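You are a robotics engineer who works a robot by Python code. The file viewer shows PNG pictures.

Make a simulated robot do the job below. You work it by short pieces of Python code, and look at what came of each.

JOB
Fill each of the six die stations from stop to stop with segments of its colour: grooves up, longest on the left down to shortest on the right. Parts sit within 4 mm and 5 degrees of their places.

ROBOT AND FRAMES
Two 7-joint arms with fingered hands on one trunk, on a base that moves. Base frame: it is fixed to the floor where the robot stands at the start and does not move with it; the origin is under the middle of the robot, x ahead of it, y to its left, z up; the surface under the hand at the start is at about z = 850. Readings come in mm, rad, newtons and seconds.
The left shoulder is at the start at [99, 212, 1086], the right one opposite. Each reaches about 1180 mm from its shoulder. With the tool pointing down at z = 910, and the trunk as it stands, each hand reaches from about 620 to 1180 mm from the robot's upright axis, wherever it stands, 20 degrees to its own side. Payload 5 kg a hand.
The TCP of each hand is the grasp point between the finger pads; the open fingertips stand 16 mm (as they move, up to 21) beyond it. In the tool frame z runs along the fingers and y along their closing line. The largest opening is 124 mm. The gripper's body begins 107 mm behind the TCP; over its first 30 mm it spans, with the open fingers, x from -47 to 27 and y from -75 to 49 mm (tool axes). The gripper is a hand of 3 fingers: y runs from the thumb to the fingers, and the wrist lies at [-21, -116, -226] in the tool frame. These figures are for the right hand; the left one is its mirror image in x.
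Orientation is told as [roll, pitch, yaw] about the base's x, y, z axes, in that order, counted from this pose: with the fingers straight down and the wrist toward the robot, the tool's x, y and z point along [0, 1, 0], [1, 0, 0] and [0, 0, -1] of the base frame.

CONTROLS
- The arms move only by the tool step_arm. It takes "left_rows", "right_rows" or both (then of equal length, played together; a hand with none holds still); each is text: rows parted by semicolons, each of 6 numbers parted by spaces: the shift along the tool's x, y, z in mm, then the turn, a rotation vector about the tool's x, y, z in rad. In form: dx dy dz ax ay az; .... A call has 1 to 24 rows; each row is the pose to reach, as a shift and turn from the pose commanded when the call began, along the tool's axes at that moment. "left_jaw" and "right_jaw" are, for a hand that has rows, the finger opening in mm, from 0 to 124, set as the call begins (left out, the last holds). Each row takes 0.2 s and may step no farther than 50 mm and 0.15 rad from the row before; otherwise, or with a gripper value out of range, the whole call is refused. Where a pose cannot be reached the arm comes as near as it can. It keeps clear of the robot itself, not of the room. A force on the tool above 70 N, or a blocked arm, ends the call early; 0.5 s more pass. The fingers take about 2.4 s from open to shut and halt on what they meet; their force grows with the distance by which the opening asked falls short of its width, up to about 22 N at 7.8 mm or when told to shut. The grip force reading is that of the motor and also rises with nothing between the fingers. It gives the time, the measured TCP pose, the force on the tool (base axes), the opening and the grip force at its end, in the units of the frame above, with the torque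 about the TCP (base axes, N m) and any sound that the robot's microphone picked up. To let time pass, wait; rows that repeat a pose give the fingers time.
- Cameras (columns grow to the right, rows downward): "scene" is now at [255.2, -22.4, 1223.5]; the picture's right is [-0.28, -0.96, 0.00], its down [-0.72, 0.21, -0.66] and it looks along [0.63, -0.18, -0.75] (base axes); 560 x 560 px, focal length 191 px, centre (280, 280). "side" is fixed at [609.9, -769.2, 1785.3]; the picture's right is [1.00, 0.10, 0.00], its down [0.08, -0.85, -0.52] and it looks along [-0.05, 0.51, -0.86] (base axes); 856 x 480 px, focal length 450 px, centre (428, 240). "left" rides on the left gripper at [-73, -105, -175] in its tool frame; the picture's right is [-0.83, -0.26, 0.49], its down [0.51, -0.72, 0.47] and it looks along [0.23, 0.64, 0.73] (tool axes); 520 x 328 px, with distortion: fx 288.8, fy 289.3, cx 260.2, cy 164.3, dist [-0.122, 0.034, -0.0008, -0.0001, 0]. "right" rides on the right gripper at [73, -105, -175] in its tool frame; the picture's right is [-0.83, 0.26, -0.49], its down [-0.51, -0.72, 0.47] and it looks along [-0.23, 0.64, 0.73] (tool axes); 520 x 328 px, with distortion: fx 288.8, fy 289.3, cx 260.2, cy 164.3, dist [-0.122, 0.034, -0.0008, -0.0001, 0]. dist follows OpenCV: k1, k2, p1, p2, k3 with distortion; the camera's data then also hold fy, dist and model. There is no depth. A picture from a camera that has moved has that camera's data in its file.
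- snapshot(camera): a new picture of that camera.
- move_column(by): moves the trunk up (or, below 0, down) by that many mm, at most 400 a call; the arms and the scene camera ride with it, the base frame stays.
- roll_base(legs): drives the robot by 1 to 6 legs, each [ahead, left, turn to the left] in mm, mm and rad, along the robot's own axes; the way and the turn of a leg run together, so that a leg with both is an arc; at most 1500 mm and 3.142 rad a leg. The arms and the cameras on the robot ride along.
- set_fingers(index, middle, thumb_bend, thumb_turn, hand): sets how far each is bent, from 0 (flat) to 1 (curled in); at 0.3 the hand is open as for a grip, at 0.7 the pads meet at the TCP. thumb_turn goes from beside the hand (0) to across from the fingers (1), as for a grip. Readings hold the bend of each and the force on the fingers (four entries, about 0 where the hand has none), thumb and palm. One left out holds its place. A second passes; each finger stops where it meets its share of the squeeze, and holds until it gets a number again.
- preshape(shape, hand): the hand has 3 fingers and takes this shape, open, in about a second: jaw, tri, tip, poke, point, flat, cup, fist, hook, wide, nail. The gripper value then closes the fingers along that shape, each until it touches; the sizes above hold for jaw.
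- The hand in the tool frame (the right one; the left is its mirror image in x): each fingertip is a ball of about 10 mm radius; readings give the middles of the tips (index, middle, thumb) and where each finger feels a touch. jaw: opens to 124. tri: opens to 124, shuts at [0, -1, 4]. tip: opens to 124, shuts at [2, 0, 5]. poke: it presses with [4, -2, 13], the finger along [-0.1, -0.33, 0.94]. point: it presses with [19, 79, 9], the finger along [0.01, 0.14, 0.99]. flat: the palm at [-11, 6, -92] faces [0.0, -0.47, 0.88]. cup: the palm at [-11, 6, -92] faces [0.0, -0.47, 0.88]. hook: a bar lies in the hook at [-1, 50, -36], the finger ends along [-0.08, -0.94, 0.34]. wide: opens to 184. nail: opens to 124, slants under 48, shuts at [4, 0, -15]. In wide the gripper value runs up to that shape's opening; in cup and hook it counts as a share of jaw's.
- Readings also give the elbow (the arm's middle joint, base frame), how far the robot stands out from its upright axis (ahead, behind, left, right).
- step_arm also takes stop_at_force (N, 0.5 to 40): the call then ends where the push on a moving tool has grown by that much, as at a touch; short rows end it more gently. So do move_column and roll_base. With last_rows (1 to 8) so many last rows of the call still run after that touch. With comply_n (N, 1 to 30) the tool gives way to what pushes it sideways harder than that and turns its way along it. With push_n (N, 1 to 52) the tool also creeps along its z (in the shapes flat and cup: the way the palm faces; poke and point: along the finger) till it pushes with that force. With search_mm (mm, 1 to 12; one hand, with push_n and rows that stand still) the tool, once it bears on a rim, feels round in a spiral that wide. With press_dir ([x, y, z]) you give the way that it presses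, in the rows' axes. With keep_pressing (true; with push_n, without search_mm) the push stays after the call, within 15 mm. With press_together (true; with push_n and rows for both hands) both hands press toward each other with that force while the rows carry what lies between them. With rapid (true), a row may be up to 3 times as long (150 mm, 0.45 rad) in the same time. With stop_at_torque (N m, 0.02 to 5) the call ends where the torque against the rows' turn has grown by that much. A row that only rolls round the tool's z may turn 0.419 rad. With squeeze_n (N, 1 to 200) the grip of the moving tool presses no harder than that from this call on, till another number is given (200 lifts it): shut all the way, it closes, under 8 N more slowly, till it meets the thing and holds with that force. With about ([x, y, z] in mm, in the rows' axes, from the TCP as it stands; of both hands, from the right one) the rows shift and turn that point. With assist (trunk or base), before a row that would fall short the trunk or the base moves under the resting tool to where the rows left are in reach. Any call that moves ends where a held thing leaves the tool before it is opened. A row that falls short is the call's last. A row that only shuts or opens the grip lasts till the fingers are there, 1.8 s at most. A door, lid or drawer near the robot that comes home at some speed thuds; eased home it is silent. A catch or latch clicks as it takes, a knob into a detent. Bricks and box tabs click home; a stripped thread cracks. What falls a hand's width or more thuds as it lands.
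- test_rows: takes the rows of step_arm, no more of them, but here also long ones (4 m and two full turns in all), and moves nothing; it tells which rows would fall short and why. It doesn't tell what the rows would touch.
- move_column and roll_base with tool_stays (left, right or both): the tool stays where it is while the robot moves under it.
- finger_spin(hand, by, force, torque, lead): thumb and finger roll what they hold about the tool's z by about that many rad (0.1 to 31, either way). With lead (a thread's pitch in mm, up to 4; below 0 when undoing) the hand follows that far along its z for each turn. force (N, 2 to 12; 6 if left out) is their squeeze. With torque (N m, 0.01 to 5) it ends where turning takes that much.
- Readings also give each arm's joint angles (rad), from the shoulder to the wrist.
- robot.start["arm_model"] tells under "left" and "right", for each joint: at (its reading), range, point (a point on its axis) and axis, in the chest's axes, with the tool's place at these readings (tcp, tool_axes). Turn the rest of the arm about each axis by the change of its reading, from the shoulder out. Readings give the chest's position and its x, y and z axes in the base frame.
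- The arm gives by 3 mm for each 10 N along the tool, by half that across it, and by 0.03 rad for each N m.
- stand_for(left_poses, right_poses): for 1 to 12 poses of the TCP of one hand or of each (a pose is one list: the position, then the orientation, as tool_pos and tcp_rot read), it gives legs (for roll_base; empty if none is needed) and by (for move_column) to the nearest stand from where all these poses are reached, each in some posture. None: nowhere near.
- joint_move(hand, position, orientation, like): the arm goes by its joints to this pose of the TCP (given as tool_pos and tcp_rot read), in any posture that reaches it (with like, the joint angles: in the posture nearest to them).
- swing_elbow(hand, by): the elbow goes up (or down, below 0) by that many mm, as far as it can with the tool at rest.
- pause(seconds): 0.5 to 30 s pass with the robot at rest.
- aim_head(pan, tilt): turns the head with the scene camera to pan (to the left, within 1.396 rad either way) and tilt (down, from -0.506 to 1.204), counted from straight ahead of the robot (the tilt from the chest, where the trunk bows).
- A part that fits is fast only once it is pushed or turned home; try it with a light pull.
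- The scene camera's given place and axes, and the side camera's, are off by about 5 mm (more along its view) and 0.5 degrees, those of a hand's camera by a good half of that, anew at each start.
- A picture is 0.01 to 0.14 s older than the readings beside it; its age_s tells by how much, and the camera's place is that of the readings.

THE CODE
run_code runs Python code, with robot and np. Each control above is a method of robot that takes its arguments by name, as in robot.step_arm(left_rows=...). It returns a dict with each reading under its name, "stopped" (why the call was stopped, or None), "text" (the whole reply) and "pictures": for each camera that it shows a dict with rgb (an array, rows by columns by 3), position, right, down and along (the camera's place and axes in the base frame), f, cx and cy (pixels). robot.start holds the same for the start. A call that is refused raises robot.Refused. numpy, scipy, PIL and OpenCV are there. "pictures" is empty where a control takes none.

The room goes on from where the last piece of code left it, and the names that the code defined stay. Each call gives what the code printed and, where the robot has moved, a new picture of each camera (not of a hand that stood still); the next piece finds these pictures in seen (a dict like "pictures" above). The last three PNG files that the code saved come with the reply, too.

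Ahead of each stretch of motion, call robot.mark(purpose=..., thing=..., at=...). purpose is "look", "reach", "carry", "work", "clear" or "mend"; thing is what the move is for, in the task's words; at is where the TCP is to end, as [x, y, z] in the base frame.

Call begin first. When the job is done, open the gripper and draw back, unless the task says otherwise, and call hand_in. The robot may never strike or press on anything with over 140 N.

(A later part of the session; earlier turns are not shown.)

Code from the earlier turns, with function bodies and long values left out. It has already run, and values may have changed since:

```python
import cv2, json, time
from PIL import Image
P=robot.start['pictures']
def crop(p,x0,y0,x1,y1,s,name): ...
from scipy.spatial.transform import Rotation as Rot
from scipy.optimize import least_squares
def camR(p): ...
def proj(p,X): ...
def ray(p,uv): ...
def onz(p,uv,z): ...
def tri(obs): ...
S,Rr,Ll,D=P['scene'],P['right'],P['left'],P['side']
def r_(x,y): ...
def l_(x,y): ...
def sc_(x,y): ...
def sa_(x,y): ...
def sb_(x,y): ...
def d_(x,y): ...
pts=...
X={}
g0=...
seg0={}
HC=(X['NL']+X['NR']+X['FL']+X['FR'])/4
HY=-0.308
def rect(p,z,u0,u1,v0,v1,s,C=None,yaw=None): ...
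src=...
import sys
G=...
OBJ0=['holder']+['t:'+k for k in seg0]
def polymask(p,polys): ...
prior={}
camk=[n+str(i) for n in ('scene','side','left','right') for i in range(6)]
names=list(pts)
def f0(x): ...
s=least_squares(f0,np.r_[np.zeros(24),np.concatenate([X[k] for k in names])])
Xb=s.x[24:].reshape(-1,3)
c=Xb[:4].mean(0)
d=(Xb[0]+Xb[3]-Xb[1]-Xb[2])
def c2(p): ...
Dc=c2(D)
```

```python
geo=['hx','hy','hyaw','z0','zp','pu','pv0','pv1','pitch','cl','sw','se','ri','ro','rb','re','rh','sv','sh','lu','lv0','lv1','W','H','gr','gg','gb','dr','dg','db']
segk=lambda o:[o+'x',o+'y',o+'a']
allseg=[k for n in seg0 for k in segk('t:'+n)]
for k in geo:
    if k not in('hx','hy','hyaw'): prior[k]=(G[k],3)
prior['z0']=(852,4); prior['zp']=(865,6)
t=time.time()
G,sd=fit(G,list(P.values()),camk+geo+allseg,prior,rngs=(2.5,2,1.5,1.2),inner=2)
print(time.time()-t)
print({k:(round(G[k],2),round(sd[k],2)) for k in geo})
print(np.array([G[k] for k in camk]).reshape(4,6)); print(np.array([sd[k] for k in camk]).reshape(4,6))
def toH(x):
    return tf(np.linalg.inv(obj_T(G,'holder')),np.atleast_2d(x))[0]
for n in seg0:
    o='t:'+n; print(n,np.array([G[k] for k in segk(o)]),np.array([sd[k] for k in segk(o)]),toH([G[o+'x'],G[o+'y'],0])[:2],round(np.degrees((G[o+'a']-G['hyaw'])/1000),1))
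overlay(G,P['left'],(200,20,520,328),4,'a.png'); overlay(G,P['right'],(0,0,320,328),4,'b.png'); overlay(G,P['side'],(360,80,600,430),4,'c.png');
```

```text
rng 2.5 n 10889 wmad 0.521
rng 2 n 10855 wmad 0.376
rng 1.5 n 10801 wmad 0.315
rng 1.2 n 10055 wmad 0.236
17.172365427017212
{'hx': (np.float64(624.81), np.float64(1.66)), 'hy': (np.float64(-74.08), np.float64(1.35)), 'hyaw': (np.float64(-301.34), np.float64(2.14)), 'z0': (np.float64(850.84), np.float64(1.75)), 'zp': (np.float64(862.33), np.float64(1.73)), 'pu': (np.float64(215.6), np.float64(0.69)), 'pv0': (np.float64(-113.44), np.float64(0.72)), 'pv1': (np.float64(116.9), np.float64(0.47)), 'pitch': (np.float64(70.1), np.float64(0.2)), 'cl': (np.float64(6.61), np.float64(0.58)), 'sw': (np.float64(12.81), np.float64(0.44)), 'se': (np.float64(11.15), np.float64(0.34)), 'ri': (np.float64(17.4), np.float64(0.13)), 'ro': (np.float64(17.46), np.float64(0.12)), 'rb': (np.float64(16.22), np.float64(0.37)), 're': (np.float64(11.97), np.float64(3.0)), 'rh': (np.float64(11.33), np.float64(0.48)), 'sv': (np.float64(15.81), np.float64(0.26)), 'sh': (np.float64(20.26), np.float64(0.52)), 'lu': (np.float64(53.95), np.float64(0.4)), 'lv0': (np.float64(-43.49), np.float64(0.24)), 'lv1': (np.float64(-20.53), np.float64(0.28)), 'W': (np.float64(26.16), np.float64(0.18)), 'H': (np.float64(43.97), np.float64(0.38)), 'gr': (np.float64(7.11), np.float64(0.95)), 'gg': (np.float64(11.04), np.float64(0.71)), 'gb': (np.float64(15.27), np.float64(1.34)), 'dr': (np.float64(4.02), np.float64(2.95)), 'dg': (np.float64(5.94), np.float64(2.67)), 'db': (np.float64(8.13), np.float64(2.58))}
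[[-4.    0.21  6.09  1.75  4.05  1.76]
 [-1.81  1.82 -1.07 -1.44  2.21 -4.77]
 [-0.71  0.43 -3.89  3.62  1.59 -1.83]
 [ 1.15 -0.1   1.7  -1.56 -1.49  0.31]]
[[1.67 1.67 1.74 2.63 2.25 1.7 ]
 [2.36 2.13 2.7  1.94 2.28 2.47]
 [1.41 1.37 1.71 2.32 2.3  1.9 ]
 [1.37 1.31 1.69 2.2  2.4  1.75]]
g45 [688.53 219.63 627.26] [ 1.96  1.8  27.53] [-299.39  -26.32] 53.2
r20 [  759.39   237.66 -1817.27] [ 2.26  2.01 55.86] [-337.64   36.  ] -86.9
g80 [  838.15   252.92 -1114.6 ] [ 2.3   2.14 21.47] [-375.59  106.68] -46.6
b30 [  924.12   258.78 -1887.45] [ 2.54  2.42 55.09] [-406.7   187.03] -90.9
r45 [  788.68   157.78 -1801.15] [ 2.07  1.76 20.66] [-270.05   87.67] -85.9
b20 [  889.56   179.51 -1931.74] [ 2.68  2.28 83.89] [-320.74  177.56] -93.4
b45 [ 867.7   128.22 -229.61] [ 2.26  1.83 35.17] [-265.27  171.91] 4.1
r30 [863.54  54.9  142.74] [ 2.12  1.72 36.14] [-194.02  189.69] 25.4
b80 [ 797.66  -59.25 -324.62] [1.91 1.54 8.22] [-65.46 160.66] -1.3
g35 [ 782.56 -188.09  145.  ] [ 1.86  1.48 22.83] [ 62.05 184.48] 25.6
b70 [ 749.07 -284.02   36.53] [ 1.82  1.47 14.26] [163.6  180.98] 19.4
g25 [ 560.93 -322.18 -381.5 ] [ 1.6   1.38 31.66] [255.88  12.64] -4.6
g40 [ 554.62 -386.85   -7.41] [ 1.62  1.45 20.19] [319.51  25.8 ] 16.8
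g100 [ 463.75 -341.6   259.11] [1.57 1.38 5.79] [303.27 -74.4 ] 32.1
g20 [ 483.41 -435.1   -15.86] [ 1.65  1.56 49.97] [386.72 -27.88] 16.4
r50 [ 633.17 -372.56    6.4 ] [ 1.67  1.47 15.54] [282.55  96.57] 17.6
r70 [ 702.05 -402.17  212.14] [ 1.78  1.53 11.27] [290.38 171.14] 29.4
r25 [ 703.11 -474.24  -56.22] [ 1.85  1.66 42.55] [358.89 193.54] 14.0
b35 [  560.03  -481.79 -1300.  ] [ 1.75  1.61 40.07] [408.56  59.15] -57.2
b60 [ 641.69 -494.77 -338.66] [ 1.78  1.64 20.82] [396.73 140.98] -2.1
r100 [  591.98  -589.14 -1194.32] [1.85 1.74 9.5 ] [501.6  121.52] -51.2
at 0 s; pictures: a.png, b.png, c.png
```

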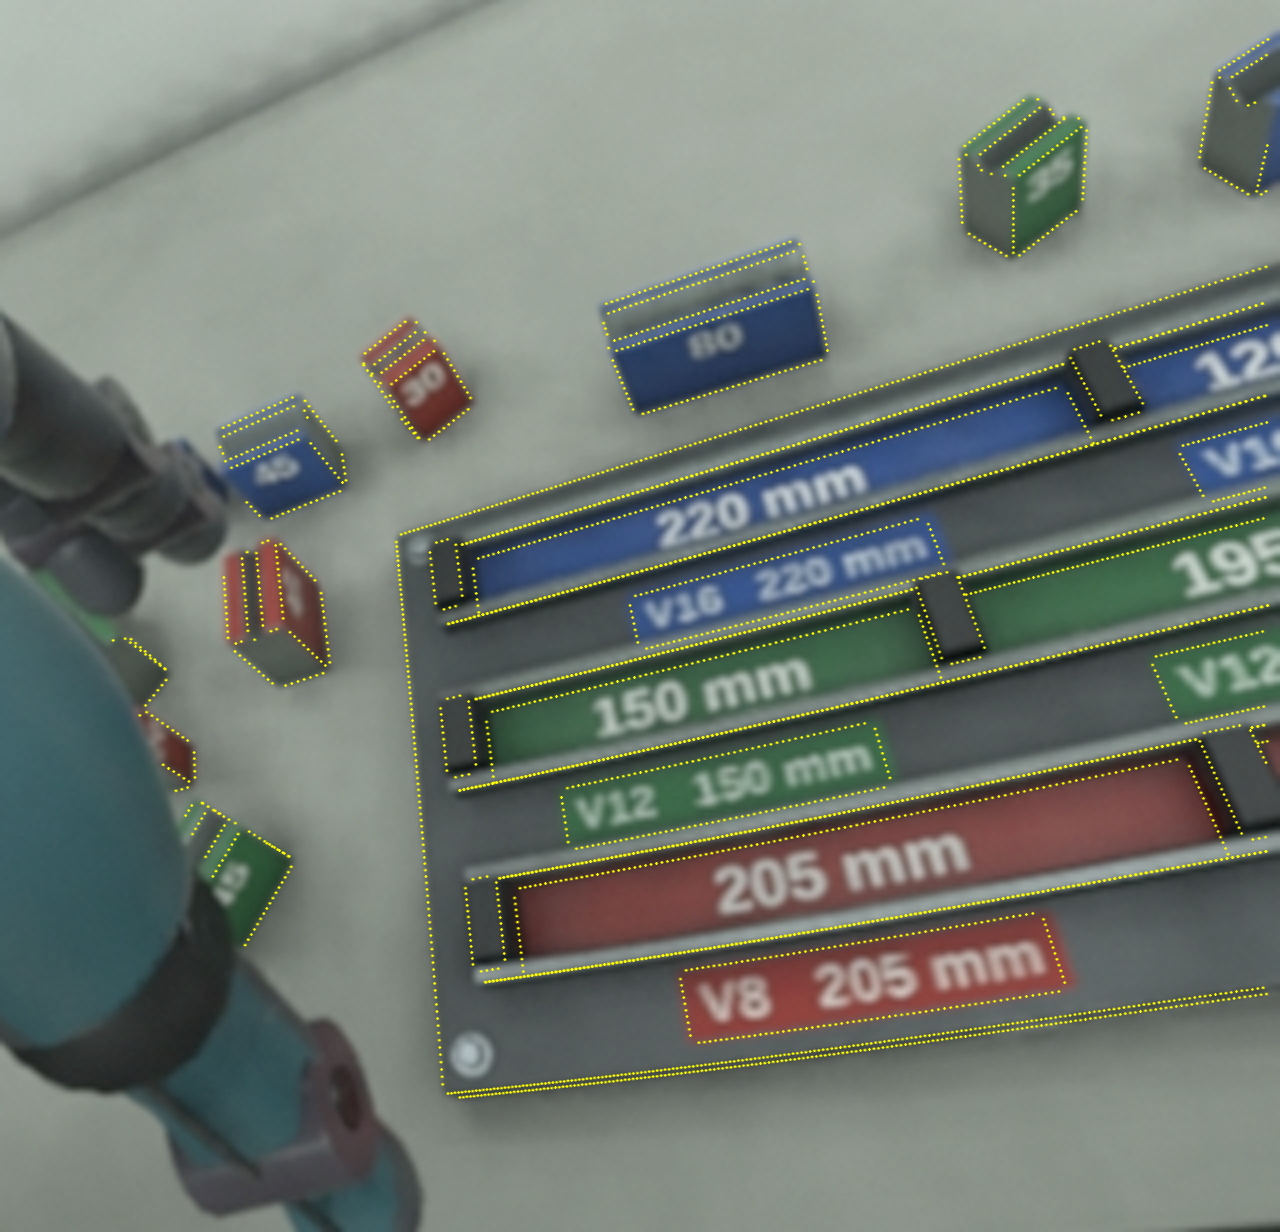

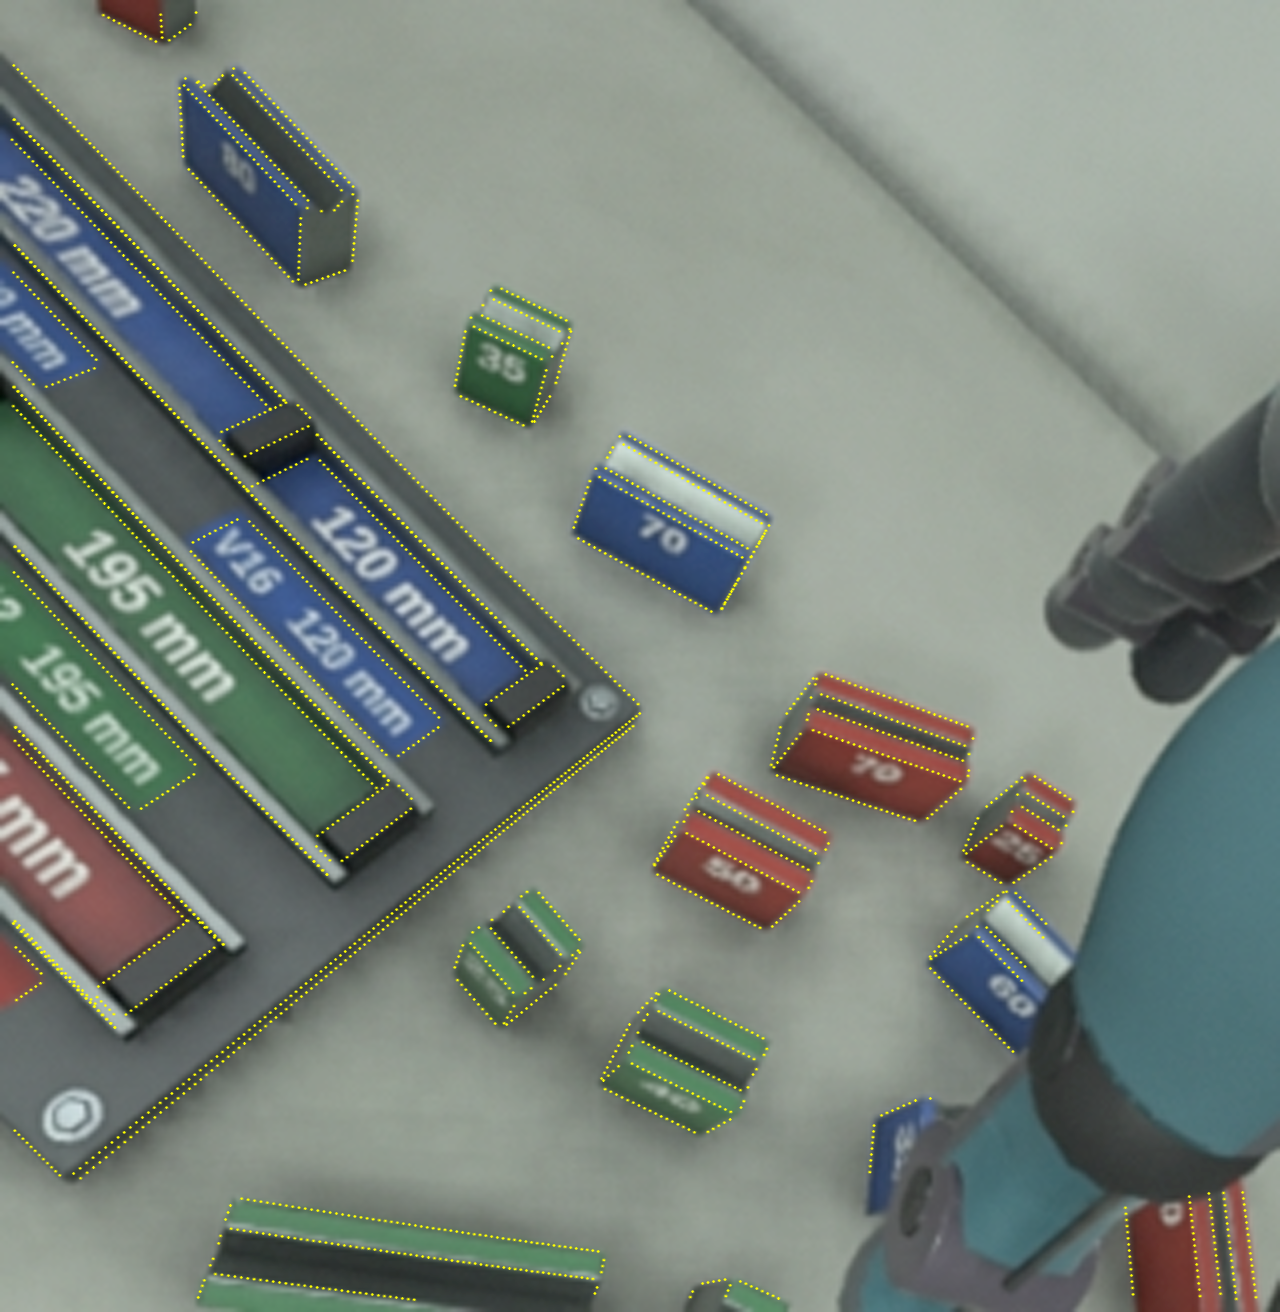

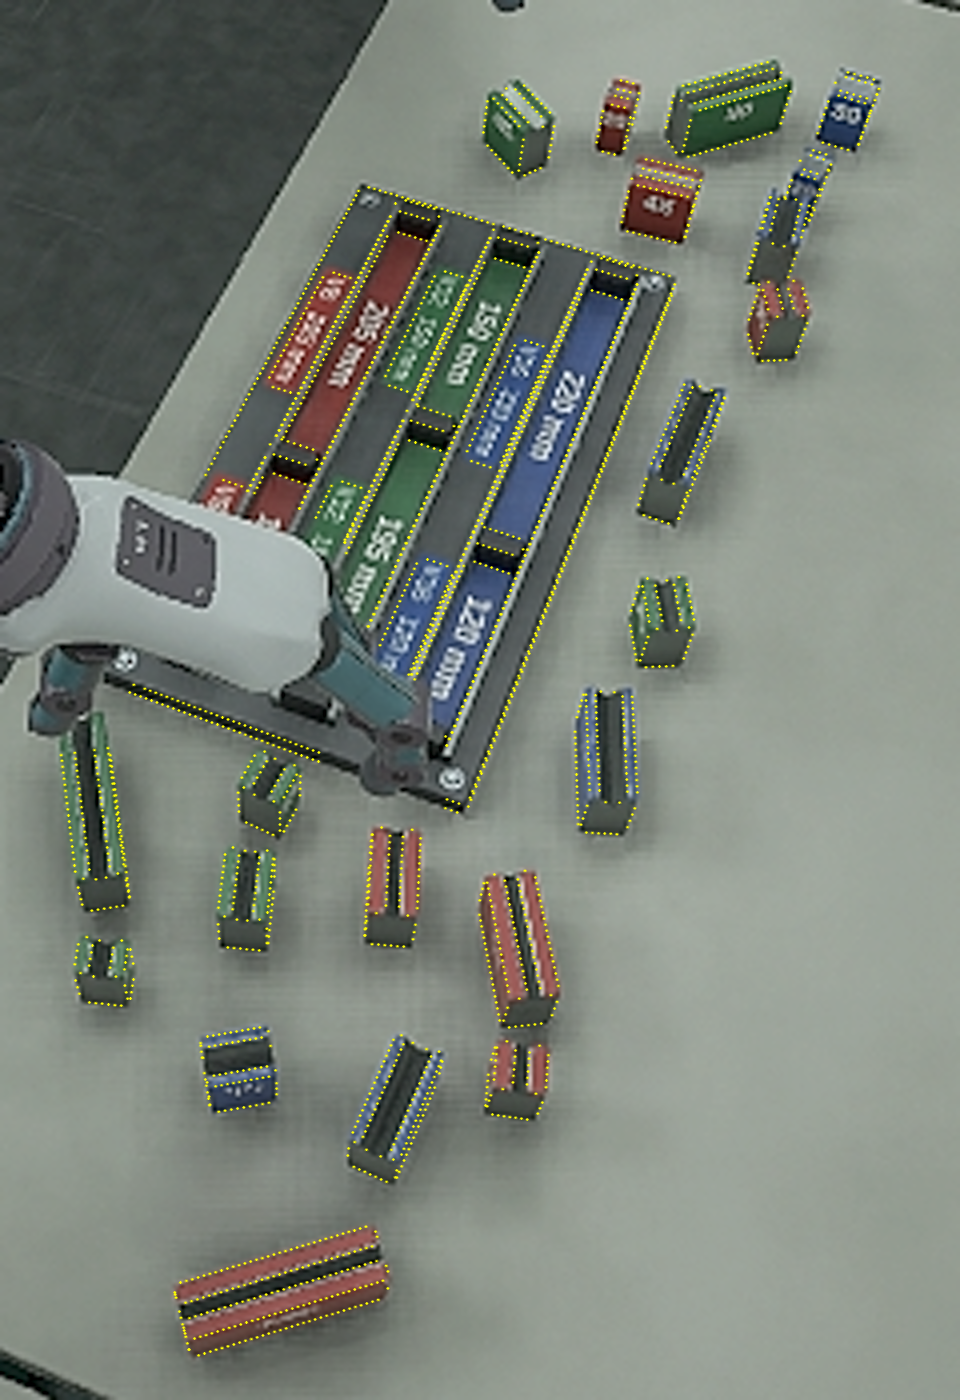

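```python
src=r'''
import numpy as np
from scipy.spatial.transform import Rotation as Rot
R0=np.array([[0,1,0],[1,0,0],[0,0,-1.]]).T
def rpy2R(r): return Rot.from_euler('xyz',r).as_matrix()@R0
def R2rpy(R): return Rot.from_matrix(R@R0.T).as_euler('xyz')
def pose(p,r):
    T=np.eye(4); T[:3,:3]=rpy2R(r); T[:3,3]=p; return T
def rod(a,t):
    K=np.array([[0,-a[2],a[1]],[a[2],0,-a[0]],[-a[1],a[0],0]]); return np.eye(3)+np.sin(t)*K+(1-np.cos(t))*K@K
class Arm:
    def __init__(s,m):
        s.q0=np.array(m['at']); s.rng=np.array(m['range']); s.pt=np.array(m['point']); s.ax=np.array(m['axis']); s.ax/=np.linalg.norm(s.ax,axis=1)[:,None]
        s.tcp=np.array(m['tcp']); u,_,vt=np.linalg.svd(np.array(m['tool_axes']).T); s.R=u@vt
    def fk(s,q):
        R=np.eye(3); t=np.zeros(3); P=[];A=[]
        for i in range(7):
            P.append(R@s.pt[i]+t); A.append(R@s.ax[i])
            Ri=rod(s.ax[i],q[i]-s.q0[i]); t=R@(s.pt[i]-Ri@s.pt[i])+t; R=R@Ri
        return R@s.tcp+t,R@s.R,np.array(P),np.array(A)
    def ik(s,p,Rt,q,it=60,cen=0.3):
        q=np.array(q,float); mid=s.rng.mean(1); half=(s.rng[:,1]-s.rng[:,0])/2
        for k in range(it):
            x,R,P,A=s.fk(q)
            e=np.r_[(p-x)/300,Rot.from_matrix(Rt@R.T).as_rotvec()]
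            J=np.r_[np.cross(A,x-P).T/300,A.T]
            n=np.linalg.norm(e); 
            if n>.3: e=e*.3/n
            Ji=J.T@np.linalg.inv(J@J.T+1e-3*np.eye(6))
            g=-((q-mid)/half)**5*(cen if k<it-8 else 0)
            q=np.clip(q+Ji@e+(np.eye(7)-Ji@J)@g,s.rng[:,0],s.rng[:,1])
        x,R,P,A=s.fk(q)
        return q,np.linalg.norm(p-x)+300*np.linalg.norm(Rot.from_matrix(Rt@R.T).as_rotvec()),np.minimum(q-s.rng[:,0],s.rng[:,1]-q),P
'''
open('/workdir/kin.py','w').write(src)
from kin import *
ARM={h:Arm(robot.start['arm_model'][h]) for h in ('left','right')}
G.update(ri=15.7,ro=19.7,rb=15.7,rh=10,sv=15.5,se=12,sw=12,cl=6.6,W=26,H=44,gr=8,gg=12,gb=16)
ORDER={'r':[['r100','r50','r30','r25'],['r70','r45','r20']],'g':[['g80','g45','g25'],['g100','g40','g35','g20']],'b':[['b80','b60','b45','b35'],['b70','b30','b20']]}
def targets(gap=0.8):
    out={}
    for c in 'rgb':
        for (a,b),names in zip(stations(G,c),ORDER[c]):
            Ls=[float(n[1:]) for n in names]; u=(a+b)/2-(sum(Ls)+gap*(len(Ls)-1))/2
            for n,L in zip(names,Ls): out[n]=np.array([u+L/2,G['v0']+ROWI[c]*G['pitch']]); u+=L+gap
    return out
TG=targets(); print(TG)
HAND={n:('left' if n in('g45','r20','g80','b30','r45','b20','b45','r30','b80') else 'right') for n in seg0}
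def H2W(u,v,z): return tf(obj_T(G,'holder'),np.array([[u,v,z]]))[0]
poses={'left':[],'right':[]}
for n in seg0:
    o='t:'+n
    poses[HAND[n]].append((n+' pick',np.array([G[o+'x'],G[o+'y'],888]),G[o+'a']/1000))
    poses[HAND[n]].append((n+' put',H2W(*TG[n],900),G['hyaw']/1000))
ch0=np.array(robot.start['chest position']); CA=np.array(robot.start['chest axes']).T
def evalstand(bx,by,hd,dz=0,show=False):
    Rb=Rot.from_rotvec([0,0,hd]).as_matrix(); C=np.array([bx,by,dz])+Rb@(ch0-[-1.4,2,0]); Rc=Rb@CA
    worst=[]
    for h in poses:
        for n,p,y in poses[h]:
            for z in (0,70):
                q,e,m,Pj=ARM[h].ik(Rc.T@(p+[0,0,z]-C),Rc.T@rpy2R([0,0,y]),ARM['right'].q0*([1,1,-1,1,1,1,1] if h=='left' else 1) if False else ARM[h].q0,it=40)
                worst.append((m.min()-e/50,n,z,m.argmin()))
                if show and z==0: print(h,n,q,round(e,1),round(m.min(),2),(C+Rc@Pj[3]).round())
    worst.sort(); return worst
t=time.time(); w=evalstand(0,0,0,show=True); print(time.time()-t)
ex=lambda h,ns:[[*map(float,p),0,0,float(y)] for n,p,y in poses[h] if n in ns]
print(robot.stand_for(left_poses=ex('left',['g45 pick','r20 pick','b30 pick','b20 pick','r45 pick','r30 pick','r20 put','b20 put','g80 put','r30 put']),right_poses=ex('right',['g100 pick','g20 pick','b35 pick','r100 pick','r25 pick','g25 pick','r100 put','r70 put','b60 put','g20 put']))['text'])
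```

```text
{'r100': array([-130.5,  -63.1]), 'r50': array([-54.7, -63.1]), 'r30': array([-13.9, -63.1]), 'r25': array([ 14.4, -63.1]), 'r70': array([ 78.5, -63.1]), 'r45': array([136.8, -63.1]), 'r20': array([170.1, -63.1]), 'g80': array([-142.6,    7. ]), 'g45': array([-79.3,   7. ]), 'g25': array([-43.5,   7. ]), 'g100': array([35.6,  7. ]), 'g40': array([106.4,   7. ]), 'g35': array([144.7,   7. ]), 'g20': array([173.,   7.]), 'b80': array([-140.5,   77.1]), 'b60': array([-69.7,  77.1]), 'b45': array([-16.4,  77.1]), 'b35': array([24.4, 77.1]), 'b70': array([93.5, 77.1]), 'b30': array([144.3,  77.1]), 'b20': array([170.1,  77.1])}
left g45 pick [ 2.28  0.95 -1.59  2.19  1.01 -1.76  1.81] 0.0 0.25 [ 408.  576. 1108.]
left g45 put [ 2.14  0.7  -1.4   2.21  1.   -1.47  1.2 ] 0.0 0.3 [ 489.  489. 1066.]
left r20 pick [ 1.95  0.86 -1.12  1.5   1.99 -1.57 -1.16] 0.0 0.44 [ 429.  551. 1016.]
left r20 put [ 2.36  0.16 -1.6   2.19  1.06 -1.59  1.75] 0.0 0.32 [ 572.  248. 1162.]
left g80 pick [ 1.88  0.87 -1.01  1.5   1.68 -1.31 -0.58] 0.0 0.7 [422. 553. 997.]
left g80 put [ 2.07  0.82 -1.33  2.21  1.02 -1.43  1.07] 0.0 0.31 [ 450.  535. 1049.]
left b30 pick [ 2.12  0.47 -1.19  0.66  1.9  -1.79 -1.61] 0.0 0.22 [ 542.  395. 1061.]
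left b30 put [ 2.25  0.19 -1.53  1.89  0.99 -1.5   1.42] 0.0 0.51 [ 577.  262. 1108.]
left r45 pick [ 1.96  0.72 -1.13  1.44  1.93 -1.53 -1.08] 0.0 0.48 [ 474.  500. 1011.]
left r45 put [ 2.35  0.23 -1.59  2.24  1.05 -1.58  1.71] 0.0 0.28 [ 569.  285. 1154.]
left b20 pick [ 2.08  0.51 -1.2   0.94  1.95 -1.7  -1.44] 0.0 0.31 [ 533.  412. 1044.]
left b20 put [ 2.26  0.13 -1.54  1.86  0.99 -1.51  1.44] 0.0 0.5 [ 578.  237. 1112.]
left b45 pick [ 1.99  0.72 -1.22  1.7   1.02 -1.3   0.71] 0.0 0.7 [ 475.  501. 1018.]
left b45 put [ 2.16  0.5  -1.43  2.01  0.98 -1.46  1.21] 0.0 0.5 [ 536.  409. 1071.]
left r30 pick [ 2.13  0.57 -1.41  1.7   0.91 -1.49  1.24] 0.0 0.52 [ 521.  438. 1060.]
left r30 put [ 2.24  0.61 -1.5   2.37  1.02 -1.54  1.46] 0.0 0.15 [ 513.  452. 1103.]
left b80 pick [ 2.07  0.49 -1.35  1.79  0.97 -1.37  0.96] 0.0 0.64 [ 536.  404. 1037.]
left b80 put [ 2.07  0.72 -1.32  2.02  1.01 -1.4   0.98] 0.0 0.49 [ 480.  498. 1043.]
right g35 pick [-0.43  2.28  0.98  1.96  1.21 -0.9   1.11] 0.0 0.28 [ 402. -558. 1231.]
right g35 put [-0.17  2.18  0.83  2.47  1.11 -1.31  1.82] 0.0 0.05 [ 329. -593. 1273.]
right b70 pick [-0.26  2.13  0.79  2.04  1.2  -0.88  1.12] 0.0 0.43 [ 330. -606. 1240.]
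right b70 put [-0.33  2.28  0.96  2.26  1.13 -1.29  1.75] 0.0 0.25 [ 385. -559. 1260.]
right g25 pick [ 0.2   1.97  0.39  2.51  1.05 -1.24  1.68] 0.0 0.0 [ 214. -651. 1251.]
right g25 put [-0.51  2.57  1.21  2.23  1.18 -1.5   1.98] 5.3 0.0 [ 487. -447. 1249.]
right g40 pick [ 0.26  1.42  0.52  2.43  1.13 -1.32  0.81] 0.0 0.09 [ 110. -690. 1024.]
right g40 put [-0.27  2.26  0.94  2.43  1.13 -1.35  1.87] 0.0 0.08 [ 369. -566. 1272.]
right g100 pick [ 0.02  1.25  0.84  2.51  1.27 -1.35  0.55] 75.7 0.0 [  47. -677.  969.]
right g100 put [-0.4   2.41  1.09  2.35  1.16 -1.42  1.94] 0.0 0.15 [ 432. -510. 1266.]
right g20 pick [-0.11  1.18  1.    2.5   1.2  -1.4   0.61] 0.0 0.01 [  11. -669.  960.]
right g20 put [-0.08  2.12  0.73  2.49  1.1  -1.28  1.77] 0.0 0.03 [ 297. -611. 1271.]
right r50 pick [ 0.26  1.85  0.31  2.27  1.18 -0.93  1.01] 0.0 0.24 [ 184. -672. 1205.]
right r50 put [-0.55  2.57  1.3   2.33  1.21 -1.62  2.13] 53.9 0.0 [ 492. -446. 1237.]
right r70 pick [ 0.07  1.9   0.45  2.03  1.42 -0.75  0.57] 0.0 0.48 [ 219. -662. 1212.]
right r70 put [-0.31  2.36  1.04  2.51  1.17 -1.46  2.06] 26.0 0.0 [ 403. -530. 1283.]
right r25 pick [ 0.2   1.85  0.32  2.    1.31 -0.84  0.79] 0.0 0.51 [ 192. -671. 1203.]
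right r25 put [-0.42  2.51  1.16  2.45  1.2  -1.52  2.12] 0.0 0.06 [ 458. -472. 1275.]
right b35 pick [ 0.35  2.08  0.11  2.31  1.27 -1.48  2.24] 0.0 0.21 [ 199. -631. 1303.]
right b35 put [-0.44  2.41  1.09  2.19  1.14 -1.36  1.81] 0.0 0.15 [ 440. -509. 1252.]
right b60 pick [ 0.6   1.68  0.03  2.15  1.11 -1.15  1.06] 0.0 0.36 [ 138. -690. 1137.]
right b60 put [-0.57  2.57  1.24  2.05  1.15 -1.46  1.84] 21.9 0.0 [ 496. -447. 1225.]
right r100 pick [ 0.58  1.59  0.11  2.13  0.97 -1.71  1.69] 0.0 0.3 [ 137. -693. 1095.]
right r100 put [-0.61  2.57  1.36  2.21  1.22 -1.66  2.15] 174.7 0.0 [ 501. -446. 1214.]
3.977785587310791
legs: [[75.0, 150.0, 0.0], [0.0, 0.0, -0.262]]
by: -200.0
at 0 s; pictures: scene, side
```

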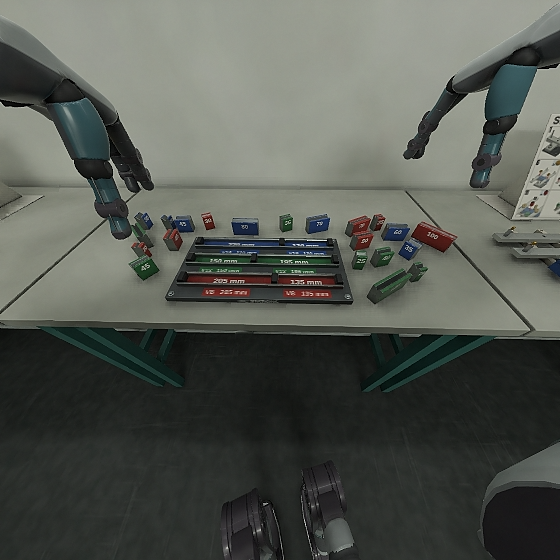

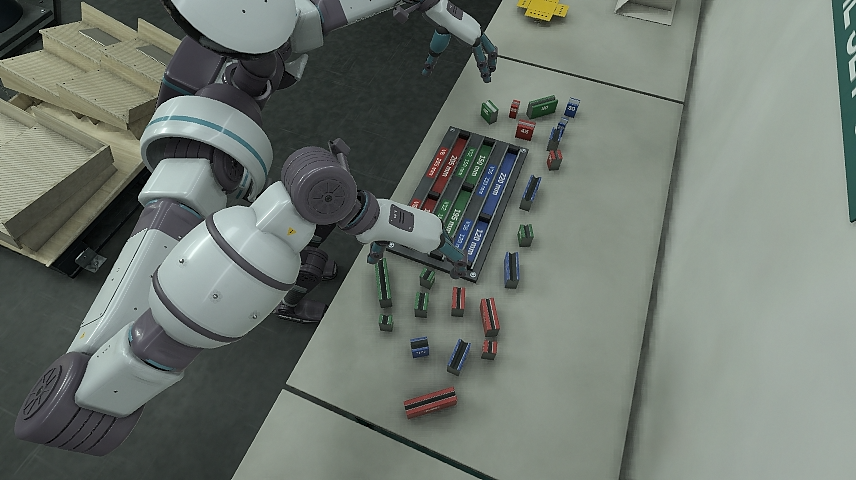

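```python
allposes=poses
keep={'left':['g45 pick','r20 pick','b30 pick','b20 pick','r20 put','b20 put','g80 put','r30 put'],'right':['g100 pick','g20 pick','b35 pick','r100 pick','r100 put','r70 put','b60 put']}
poses={h:[x for x in allposes[h] if x[0] in keep[h]] for h in keep}
for Dd in (680,730,780):
  for uo in (-40,20,80):
    for dh in (-0.1,0,0.1,):
        b=H2W(uo,-Dd,0); w=evalstand(b[0],b[1],G['hyaw']/1000+dh)
        print(Dd,uo,dh,b[:2].round(),[(round(a,2),n,z,int(j)) for a,n,z,j in w[:3]])
poses=allposes
```

```text
680 -40 -0.1 [-13. 166.] [(np.float64(-4.8), 'r100 put', 0, 1), (np.float64(-4.54), 'r100 put', 70, 1), (np.float64(-3.63), 'b60 put', 0, 1)]
680 -40 0 [-13. 166.] [(np.float64(-2.96), 'r100 put', 0, 1), (np.float64(-2.78), 'r100 put', 70, 1), (np.float64(-1.42), 'b60 put', 0, 1)]
680 -40 0.1 [-13. 166.] [(np.float64(-1.2), 'r100 put', 0, 1), (np.float64(-1.08), 'r100 put', 70, 1), (np.float64(0.03), 'b60 put', 0, 1)]
680 20 -0.1 [-30. 109.] [(np.float64(-6.92), 'r100 put', 0, 1), (np.float64(-6.6), 'r100 put', 70, 1), (np.float64(-5.7), 'b60 put', 0, 1)]
680 20 0 [-30. 109.] [(np.float64(-5.15), 'r100 put', 0, 1), (np.float64(-4.89), 'r100 put', 70, 1), (np.float64(-3.53), 'b60 put', 0, 1)]
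680 20 0.1 [-30. 109.] [(np.float64(-3.3), 'r100 put', 0, 1), (np.float64(-3.12), 'r100 put', 70, 1), (np.float64(-1.33), 'b60 put', 0, 1)]
680 80 -0.1 [-48.  51.] [(np.float64(-8.99), 'r100 put', 0, 1), (np.float64(-8.6), 'r100 put', 70, 1), (np.float64(-7.73), 'b60 put', 0, 1)]
680 80 0 [-48.  51.] [(np.float64(-7.25), 'r100 put', 0, 1), (np.float64(-6.94), 'r100 put', 70, 1), (np.float64(-5.66), 'b60 put', 0, 1)]
680 80 0.1 [-48.  51.] [(np.float64(-5.45), 'r100 put', 0, 1), (np.float64(-5.2), 'r100 put', 70, 1), (np.float64(-3.47), 'b60 put', 0, 1)]
730 -40 -0.1 [-60. 181.] [(np.float64(-4.97), 'r100 put', 0, 1), (np.float64(-4.78), 'r100 put', 70, 1), (np.float64(-4.37), 'b60 put', 0, 1)]
730 -40 0 [-60. 181.] [(np.float64(-3.0), 'r100 put', 0, 1), (np.float64(-2.88), 'r100 put', 70, 1), (np.float64(-2.01), 'b60 put', 70, 1)]
730 -40 0.1 [-60. 181.] [(np.float64(-1.1), 'r100 put', 0, 1), (np.float64(-1.02), 'r100 put', 70, 1), (np.float64(0.01), 'b60 put', 0, 1)]
730 20 -0.1 [-78. 123.] [(np.float64(-7.07), 'r100 put', 0, 1), (np.float64(-6.82), 'r100 put', 70, 1), (np.float64(-6.36), 'b60 put', 0, 1)]
730 20 0 [-78. 123.] [(np.float64(-5.18), 'r100 put', 0, 1), (np.float64(-4.99), 'r100 put', 70, 1), (np.float64(-4.11), 'b60 put', 0, 1)]
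730 20 0.1 [-78. 123.] [(np.float64(-3.19), 'r100 put', 0, 1), (np.float64(-3.07), 'r100 put', 70, 1), (np.float64(-1.76), 'b60 put', 70, 1)]
730 80 -0.1 [-96.  66.] [(np.float64(-9.12), 'r100 put', 0, 1), (np.float64(-8.81), 'r100 put', 70, 1), (np.float64(-8.32), 'b60 put', 0, 1)]
730 80 0 [-96.  66.] [(np.float64(-7.28), 'r100 put', 0, 1), (np.float64(-7.04), 'r100 put', 70, 1), (np.float64(-6.19), 'b60 put', 0, 1)]
730 80 0.1 [-96.  66.] [(np.float64(-5.36), 'r100 put', 0, 1), (np.float64(-5.19), 'r100 put', 70, 1), (np.float64(-3.91), 'b60 put', 0, 1)]
780 -40 -0.1 [-108.  196.] [(np.float64(-5.32), 'r100 put', 0, 1), (np.float64(-5.27), 'b60 put', 0, 1), (np.float64(-5.25), 'b60 put', 70, 1)]
780 -40 0 [-108.  196.] [(np.float64(-3.23), 'r100 put', 0, 1), (np.float64(-3.15), 'r100 put', 70, 1), (np.float64(-2.85), 'b60 put', 70, 1)]
780 -40 0.1 [-108.  196.] [(np.float64(-7.0), 'b30 pick', 0, 3), (np.float64(-1.17), 'r100 put', 0, 1), (np.float64(-1.13), 'r100 put', 70, 1)]
780 20 -0.1 [-126.  138.] [(np.float64(-7.38), 'r100 put', 0, 1), (np.float64(-7.19), 'r100 put', 70, 1), (np.float64(-7.18), 'b60 put', 0, 1)]
780 20 0 [-126.  138.] [(np.float64(-5.39), 'r100 put', 0, 1), (np.float64(-5.25), 'r100 put', 70, 1), (np.float64(-4.88), 'b60 put', 0, 1)]
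780 20 0.1 [-126.  138.] [(np.float64(-28.01), 'b30 pick', 0, 0), (np.float64(-24.33), 'b30 pick', 70, 1), (np.float64(-3.28), 'r100 put', 0, 1)]
780 80 -0.1 [-144.   81.] [(np.float64(-9.4), 'r100 put', 0, 1), (np.float64(-9.15), 'r100 put', 70, 1), (np.float64(-9.07), 'b60 put', 0, 1)]
780 80 0 [-144.   81.] [(np.float64(-7.95), 'b30 pick', 0, 5), (np.float64(-7.48), 'r100 put', 0, 1), (np.float64(-7.43), 'b30 pick', 70, 3)]
780 80 0.1 [-144.   81.] [(np.float64(-28.89), 'b30 pick', 0, 1), (np.float64(-5.84), 'b20 pick', 70, 3), (np.float64(-5.46), 'r100 put', 0, 1)]
at 0 s; pictures: none, as the robot has not moved
```

```python
QA=np.array([2.1,0.7,-1.3,2.0,1.0,-1.4,1.1])
def evalstand(bx,by,hd,dz=0,show=False):
    Rb=Rot.from_rotvec([0,0,hd]).as_matrix(); C=np.array([bx,by,dz])+Rb@(ch0-[-1.4,2,0]); Rc=Rb@CA
    worst=[]
    for h in poses:
        for n,p,y in poses[h]:
            for z in (0,70):
                q,e,m,Pj=ARM[h].ik(Rc.T@(p+[0,0,z]-C),Rc.T@rpy2R([0,0,y]),QA,it=40)
                worst.append((float(m.min()-e/50),n,z,int(m.argmin()),float(q[1])))
                if show and z==0: print(h,n,q,round(e,1),round(m.min(),2),toH(C+Rc@Pj[3]).round())
    worst.sort(); return worst
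poses={h:[x for x in allposes[h] if x[0] in keep[h]] for h in keep}
for Dd in (650,700,750):
  for uo in (-20,40,100):
    for dh in (-0.1,0,0.1,):
        b=H2W(uo,-Dd,0); w=evalstand(b[0],b[1],G['hyaw']/1000+dh)
        print(Dd,uo,dh,b[:2].round(),[(round(a,2),n,z,int(j)) for a,n,z,j,_ in w[:3]],round(max(x[4] for x in w),2))
poses=allposes
```

```text
650 -20 -0.1 [ 10. 138.] [(0.01, 'g45 pick', 70, 5), (0.07, 'g45 pick', 0, 5), (0.1, 'r30 put', 0, 3)] 1.39
650 -20 0 [ 10. 138.] [(0.06, 'g45 pick', 70, 5), (0.07, 'r70 put', 0, 3), (0.1, 'r70 put', 70, 3)] 1.56
650 -20 0.1 [ 10. 138.] [(0.02, 'r70 put', 0, 3), (0.05, 'r70 put', 70, 3), (0.11, 'g45 pick', 70, 5)] 1.74
650 40 -0.1 [-8. 81.] [(0.03, 'g45 pick', 70, 5), (0.05, 'r30 put', 0, 3), (0.08, 'r30 put', 70, 3)] 1.36
650 40 0 [-8. 81.] [(0.07, 'g45 pick', 70, 5), (0.1, 'r30 put', 0, 3), (0.12, 'r70 put', 0, 3)] 1.46
650 40 0.1 [-8. 81.] [(0.06, 'r70 put', 0, 3), (0.08, 'b35 pick', 70, 5), (0.09, 'r70 put', 70, 3)] 1.64
650 100 -0.1 [-26.  23.] [(0.01, 'r30 put', 0, 3), (0.04, 'r30 put', 70, 3), (0.08, 'g45 pick', 70, 5)] 1.46
650 100 0 [-26.  23.] [(0.06, 'r30 put', 0, 3), (0.09, 'r30 put', 70, 3), (0.1, 'g100 pick', 0, 3)] 1.35
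650 100 0.1 [-26.  23.] [(0.05, 'g100 pick', 0, 3), (0.06, 'b35 pick', 70, 5), (0.08, 'g100 pick', 70, 3)] 1.52
700 -20 -0.1 [-38. 153.] [(0.05, 'g45 pick', 70, 5), (0.11, 'g45 pick', 0, 5), (0.21, 'r30 put', 0, 3)] 1.29
700 -20 0 [-38. 153.] [(0.1, 'g45 pick', 70, 5), (0.15, 'g45 pick', 0, 5), (0.19, 'b35 pick', 70, 5)] 1.45
700 -20 0.1 [-38. 153.] [(0.13, 'r70 put', 0, 3), (0.15, 'g45 pick', 70, 5), (0.16, 'b35 pick', 70, 5)] 1.62
700 40 -0.1 [-56.  95.] [(0.07, 'g45 pick', 70, 5), (0.14, 'g45 pick', 0, 5), (0.16, 'r30 put', 0, 3)] 1.27
700 40 0 [-56.  95.] [(0.11, 'g45 pick', 70, 5), (0.16, 'b35 pick', 70, 5), (0.17, 'g45 pick', 0, 5)] 1.37
700 40 0.1 [-56.  95.] [(0.12, 'b35 pick', 70, 5), (0.16, 'g45 pick', 70, 5), (0.17, 'r70 put', 0, 3)] 1.54
700 100 -0.1 [-73.  38.] [(0.11, 'g45 pick', 70, 5), (0.13, 'r30 put', 0, 3), (0.14, 'b30 pick', 70, 5)] 1.38
700 100 0 [-73.  38.] [(0.11, 'b30 pick', 70, 5), (0.14, 'g45 pick', 70, 5), (0.15, 'b35 pick', 70, 5)] 1.27
700 100 0.1 [-73.  38.] [(-0.09, 'b30 pick', 70, 5), (0.09, 'b30 pick', 0, 3), (0.1, 'b35 pick', 70, 5)] 1.43
750 -20 -0.1 [-85. 168.] [(0.09, 'g45 pick', 70, 5), (0.15, 'g45 pick', 0, 5), (0.22, 'b30 pick', 70, 5)] 1.19
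750 -20 0 [-85. 168.] [(0.14, 'g45 pick', 70, 5), (0.18, 'g45 pick', 0, 5), (0.19, 'b30 pick', 70, 5)] 1.35
750 -20 0.1 [-85. 168.] [(-0.12, 'b30 pick', 70, 5), (-0.03, 'b30 pick', 0, 3), (0.18, 'g45 pick', 70, 5)] 1.51
750 40 -0.1 [-103.  110.] [(0.11, 'g45 pick', 70, 5), (0.12, 'b30 pick', 70, 5), (0.18, 'g45 pick', 0, 5)] 1.21
750 40 0 [-103.  110.] [(-0.16, 'b30 pick', 70, 5), (-0.04, 'b30 pick', 0, 5), (0.15, 'g45 pick', 70, 5)] 1.27
750 40 0.1 [-103.  110.] [(-1.0, 'b30 pick', 70, 5), (-0.96, 'b30 pick', 0, 5), (0.16, 'b35 pick', 70, 5)] 1.44
750 100 -0.1 [-121.   53.] [(-4.47, 'b30 pick', 0, 3), (-1.57, 'b30 pick', 70, 5), (0.15, 'g45 pick', 70, 5)] 1.3
750 100 0 [-121.   53.] [(-0.79, 'b30 pick', 70, 3), (-0.7, 'b30 pick', 0, 3), (0.12, 'b20 pick', 70, 5)] 1.18
750 100 0.1 [-121.   53.] [(-23.69, 'b30 pick', 70, 1), (-11.5, 'b30 pick', 0, 3), (-0.31, 'b20 pick', 0, 3)] 1.34
at 0 s; pictures: none, as the robot has not moved
```

```python
Dc=c2(D); Sc=c2(S)
for uv,z in (((72,274),0),((60,255),100),((140,180),100),((110,147),300),((143,130),300),((180,55),100),((320,318),0),((333,270),0)):
    print(uv,z,onz(Dc,uv,z))
for uv in ((160,188),(400,190),(10,320),(520,332)): print(toH(onz(Sc,uv,851)))
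crop(D,0,0,400,400,3,'a.png')
# plan view
def planview(name,fing=True):
    s=1.6; im=np.full((int(480*s),int(1100*s),3),230,np.uint8)
    def px(X): X=tf(np.linalg.inv(obj_T(G,'holder')),X); return np.c_[(X[:,0]+500)*s,(300-X[:,1])*s]
    T=obj_T(G,'holder')
    for lo,hi in holder_model(G)[1]:
        cv2.polylines(im,[px(tf(T,np.array([[lo[0],lo[1],0],[hi[0],lo[1],0],[hi[0],hi[1],0],[lo[0],hi[1],0]]))).astype(np.int32)],True,(90,90,90),1)
    for n in seg0:
        T=obj_T(G,'t:'+n); L=float(n[1:])/2; col={'r':(200,40,40),'g':(30,150,30),'b':(40,60,220)}[n[0]]
        cv2.fillPoly(im,[px(tf(T,np.array([[-L,-13,0],[L,-13,0],[L,13,0],[-L,13,0.]]))).astype(np.int32)],col)
        for c in ([0,-34,0],[-12,34,0],[12,34,0]):
            cv2.circle(im,tuple(px(tf(T,np.array([c],float)))[0].astype(int).tolist()),int(11*s),col,1)
        cv2.putText(im,n,tuple((px(T[None,:3,3])[0]+[-16,5]).astype(int).tolist()),0,.5,(255,255,255),1)
    Image.fromarray(im).save(name)
planview('b.png')
b=H2W(25,-710,0); print(b); w=evalstand(b[0],b[1],G['hyaw']/1000-0.02,show=True)
```

```text
(72, 274) 0 [-1061.24   -13.69     0.  ]
(60, 255) 100 [-1065.38    26.85   100.  ]
(140, 180) 100 [-895.32  454.68  100.  ]
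(110, 147) 300 [-928.45  476.75  300.  ]
(143, 130) 300 [-825.87  589.57  300.  ]
(180, 55) 100 [-1056.04  1374.01   100.  ]
(320, 318) 0 [  83.85 -116.9     0.  ]
(333, 270) 0 [ 92.52 111.4    0.  ]
[-498.73  489.51  851.  ]
[557.2  490.34 851.  ]
[-535.26 -170.8   851.  ]
[ 545.99 -173.55  851.  ]
[-60.62 112.77   0.  ]
left g45 pick [ 2.27  1.11 -1.58  2.17  1.02 -1.85  1.91] 0.0 0.16 [-590. -355. 1101.]
left g45 put [ 2.14  0.86 -1.4   2.14  0.98 -1.51  1.28] 0.0 0.37 [-514. -260. 1070.]
left r20 pick [ 1.87  1.1  -1.05  1.54  1.99 -1.49 -1.08] 0.0 0.52 [-590. -361. 1023.]
left r20 put [ 2.34  0.33 -1.62  2.05  1.05 -1.62  1.74] 0.0 0.39 [-292. -143. 1148.]
left g80 pick [ 1.85  1.13 -1.03  1.54  1.69 -1.2  -0.47] 0.0 0.8 [-597. -374. 1024.]
left g80 put [ 2.08  0.98 -1.33  2.16  0.99 -1.47  1.17] 0.0 0.36 [-555. -306. 1057.]
left b30 pick [ 2.08  0.74 -1.14  0.74  1.9  -1.73 -1.51] 0.0 0.28 [-474. -226. 1054.]
left b30 put [ 2.22  0.36 -1.51  1.75  0.96 -1.53  1.41] 0.0 0.48 [-307. -143. 1097.]
left r45 pick [ 1.91  0.95 -1.07  1.45  1.92 -1.47 -1.  ] 0.0 0.54 [-546. -301. 1016.]
left r45 put [ 2.33  0.4  -1.61  2.1   1.04 -1.62  1.71] 0.0 0.39 [-326. -152. 1142.]
left b20 pick [ 2.04  0.75 -1.14  0.95  1.93 -1.65 -1.37] 0.0 0.35 [-476. -229. 1040.]
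left b20 put [ 2.23  0.31 -1.52  1.71  0.96 -1.53  1.42] 0.0 0.48 [-283. -137. 1100.]
left b45 pick [ 1.99  0.94 -1.22  1.68  1.   -1.31  0.82] 0.0 0.7 [-541. -292. 1033.]
left b45 put [ 2.15  0.67 -1.42  1.92  0.96 -1.49  1.25] 0.0 0.52 [-445. -205. 1071.]
left r30 pick [ 2.12  0.76 -1.4   1.63  0.9  -1.52  1.3 ] 0.0 0.48 [-480. -230. 1062.]
left r30 put [ 2.24  0.75 -1.51  2.27  1.   -1.59  1.52] 0.0 0.24 [-475. -226. 1101.]
left b80 pick [ 2.07  0.68 -1.33  1.71  0.94 -1.39  1.02] 0.0 0.62 [-446. -208. 1042.]
left b80 put [ 2.07  0.9  -1.31  1.97  0.99 -1.43  1.07] 0.0 0.54 [-529. -276. 1051.]
right g35 pick [ 2.02  0.52 -1.24  1.53  1.09 -1.23  0.52] 0.0 0.78 [ 460. -192. 1020.]
right g35 put [ 2.14  0.82 -1.4   2.12  0.98 -1.5   1.26] 0.0 0.39 [ 575. -269. 1069.]
right b70 pick [ 2.    0.68 -1.22  1.6   1.1  -1.23  0.53] 0.0 0.78 [ 524. -232. 1020.]
right b70 put [ 2.14  0.66 -1.41  1.91  0.96 -1.47  1.22] 0.0 0.53 [ 515. -220. 1068.]
right g25 pick [ 2.04  1.02 -1.31  2.13  0.97 -1.45  1.15] 0.0 0.39 [ 636. -343. 1049.]
right g25 put [ 2.26  0.43 -1.54  1.96  0.99 -1.56  1.51] 0.0 0.45 [ 417. -168. 1111.]
right g40 pick [ 1.9   1.14 -1.15  2.02  1.19 -1.2   0.56] 0.0 0.5 [ 668. -400. 1033.]
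right g40 put [ 2.17  0.74 -1.44  2.1   0.98 -1.52  1.32] 0.0 0.41 [ 547. -244. 1077.]
right g100 pick [ 1.85  1.3  -1.1   2.22  1.36 -1.12  0.35] 0.0 0.3 [ 696. -467. 1045.]
right g100 put [ 2.22  0.6  -1.5   2.05  0.98 -1.54  1.42] 0.0 0.46 [ 489. -203. 1094.]
right g20 pick [ 1.84  1.34 -1.1   2.1   1.27 -1.13  0.48] 0.0 0.41 [ 702. -484. 1051.]
right g20 put [ 2.11  0.88 -1.37  2.13  0.99 -1.48  1.21] 0.0 0.38 [ 594. -289. 1063.]
right r50 pick [ 1.95  0.98 -1.18  1.84  1.17 -1.21  0.52] 0.0 0.67 [ 625. -333. 1024.]
right r50 put [ 2.32  0.41 -1.59  2.11  1.03 -1.61  1.68] 0.0 0.4 [ 409. -168. 1137.]
right r70 pick [ 1.95  0.86 -1.14  1.56  1.33 -1.16  0.12] 0.0 0.84 [ 588. -290. 1016.]
right r70 put [ 2.23  0.72 -1.51  2.26  1.   -1.58  1.5 ] 0.0 0.25 [ 538. -237. 1100.]
right r25 pick [ 1.96  0.89 -1.14  1.51  1.21 -1.18  0.31] 0.0 0.83 [ 600. -302. 1022.]
right r25 put [ 2.28  0.57 -1.56  2.2   1.01 -1.6   1.6 ] 0.0 0.31 [ 478. -198. 1120.]
right b35 pick [ 2.24  1.01 -1.56  1.89  0.97 -1.77  1.78] 0.0 0.24 [ 633. -337. 1096.]
right b35 put [ 2.18  0.53 -1.46  1.86  0.96 -1.5   1.3 ] 0.0 0.51 [ 461. -187. 1080.]
right b60 pick [ 1.96  1.02 -1.18  1.7   1.07 -1.25  0.69] 0.0 0.75 [ 638. -349. 1032.]
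right b60 put [ 2.21  0.34 -1.5   1.75  0.96 -1.52  1.38] 0.0 0.49 [ 378. -154. 1094.]
right r100 pick [ 2.1   1.04 -1.38  1.67  0.89 -1.61  1.44] 0.0 0.4 [ 642. -351. 1066.]
right r100 put [ 2.34  0.24 -1.62  1.99  1.05 -1.61  1.73] 0.0 0.4 [ 332. -147. 1150.]
at 0 s; pictures: a.png, b.png
```

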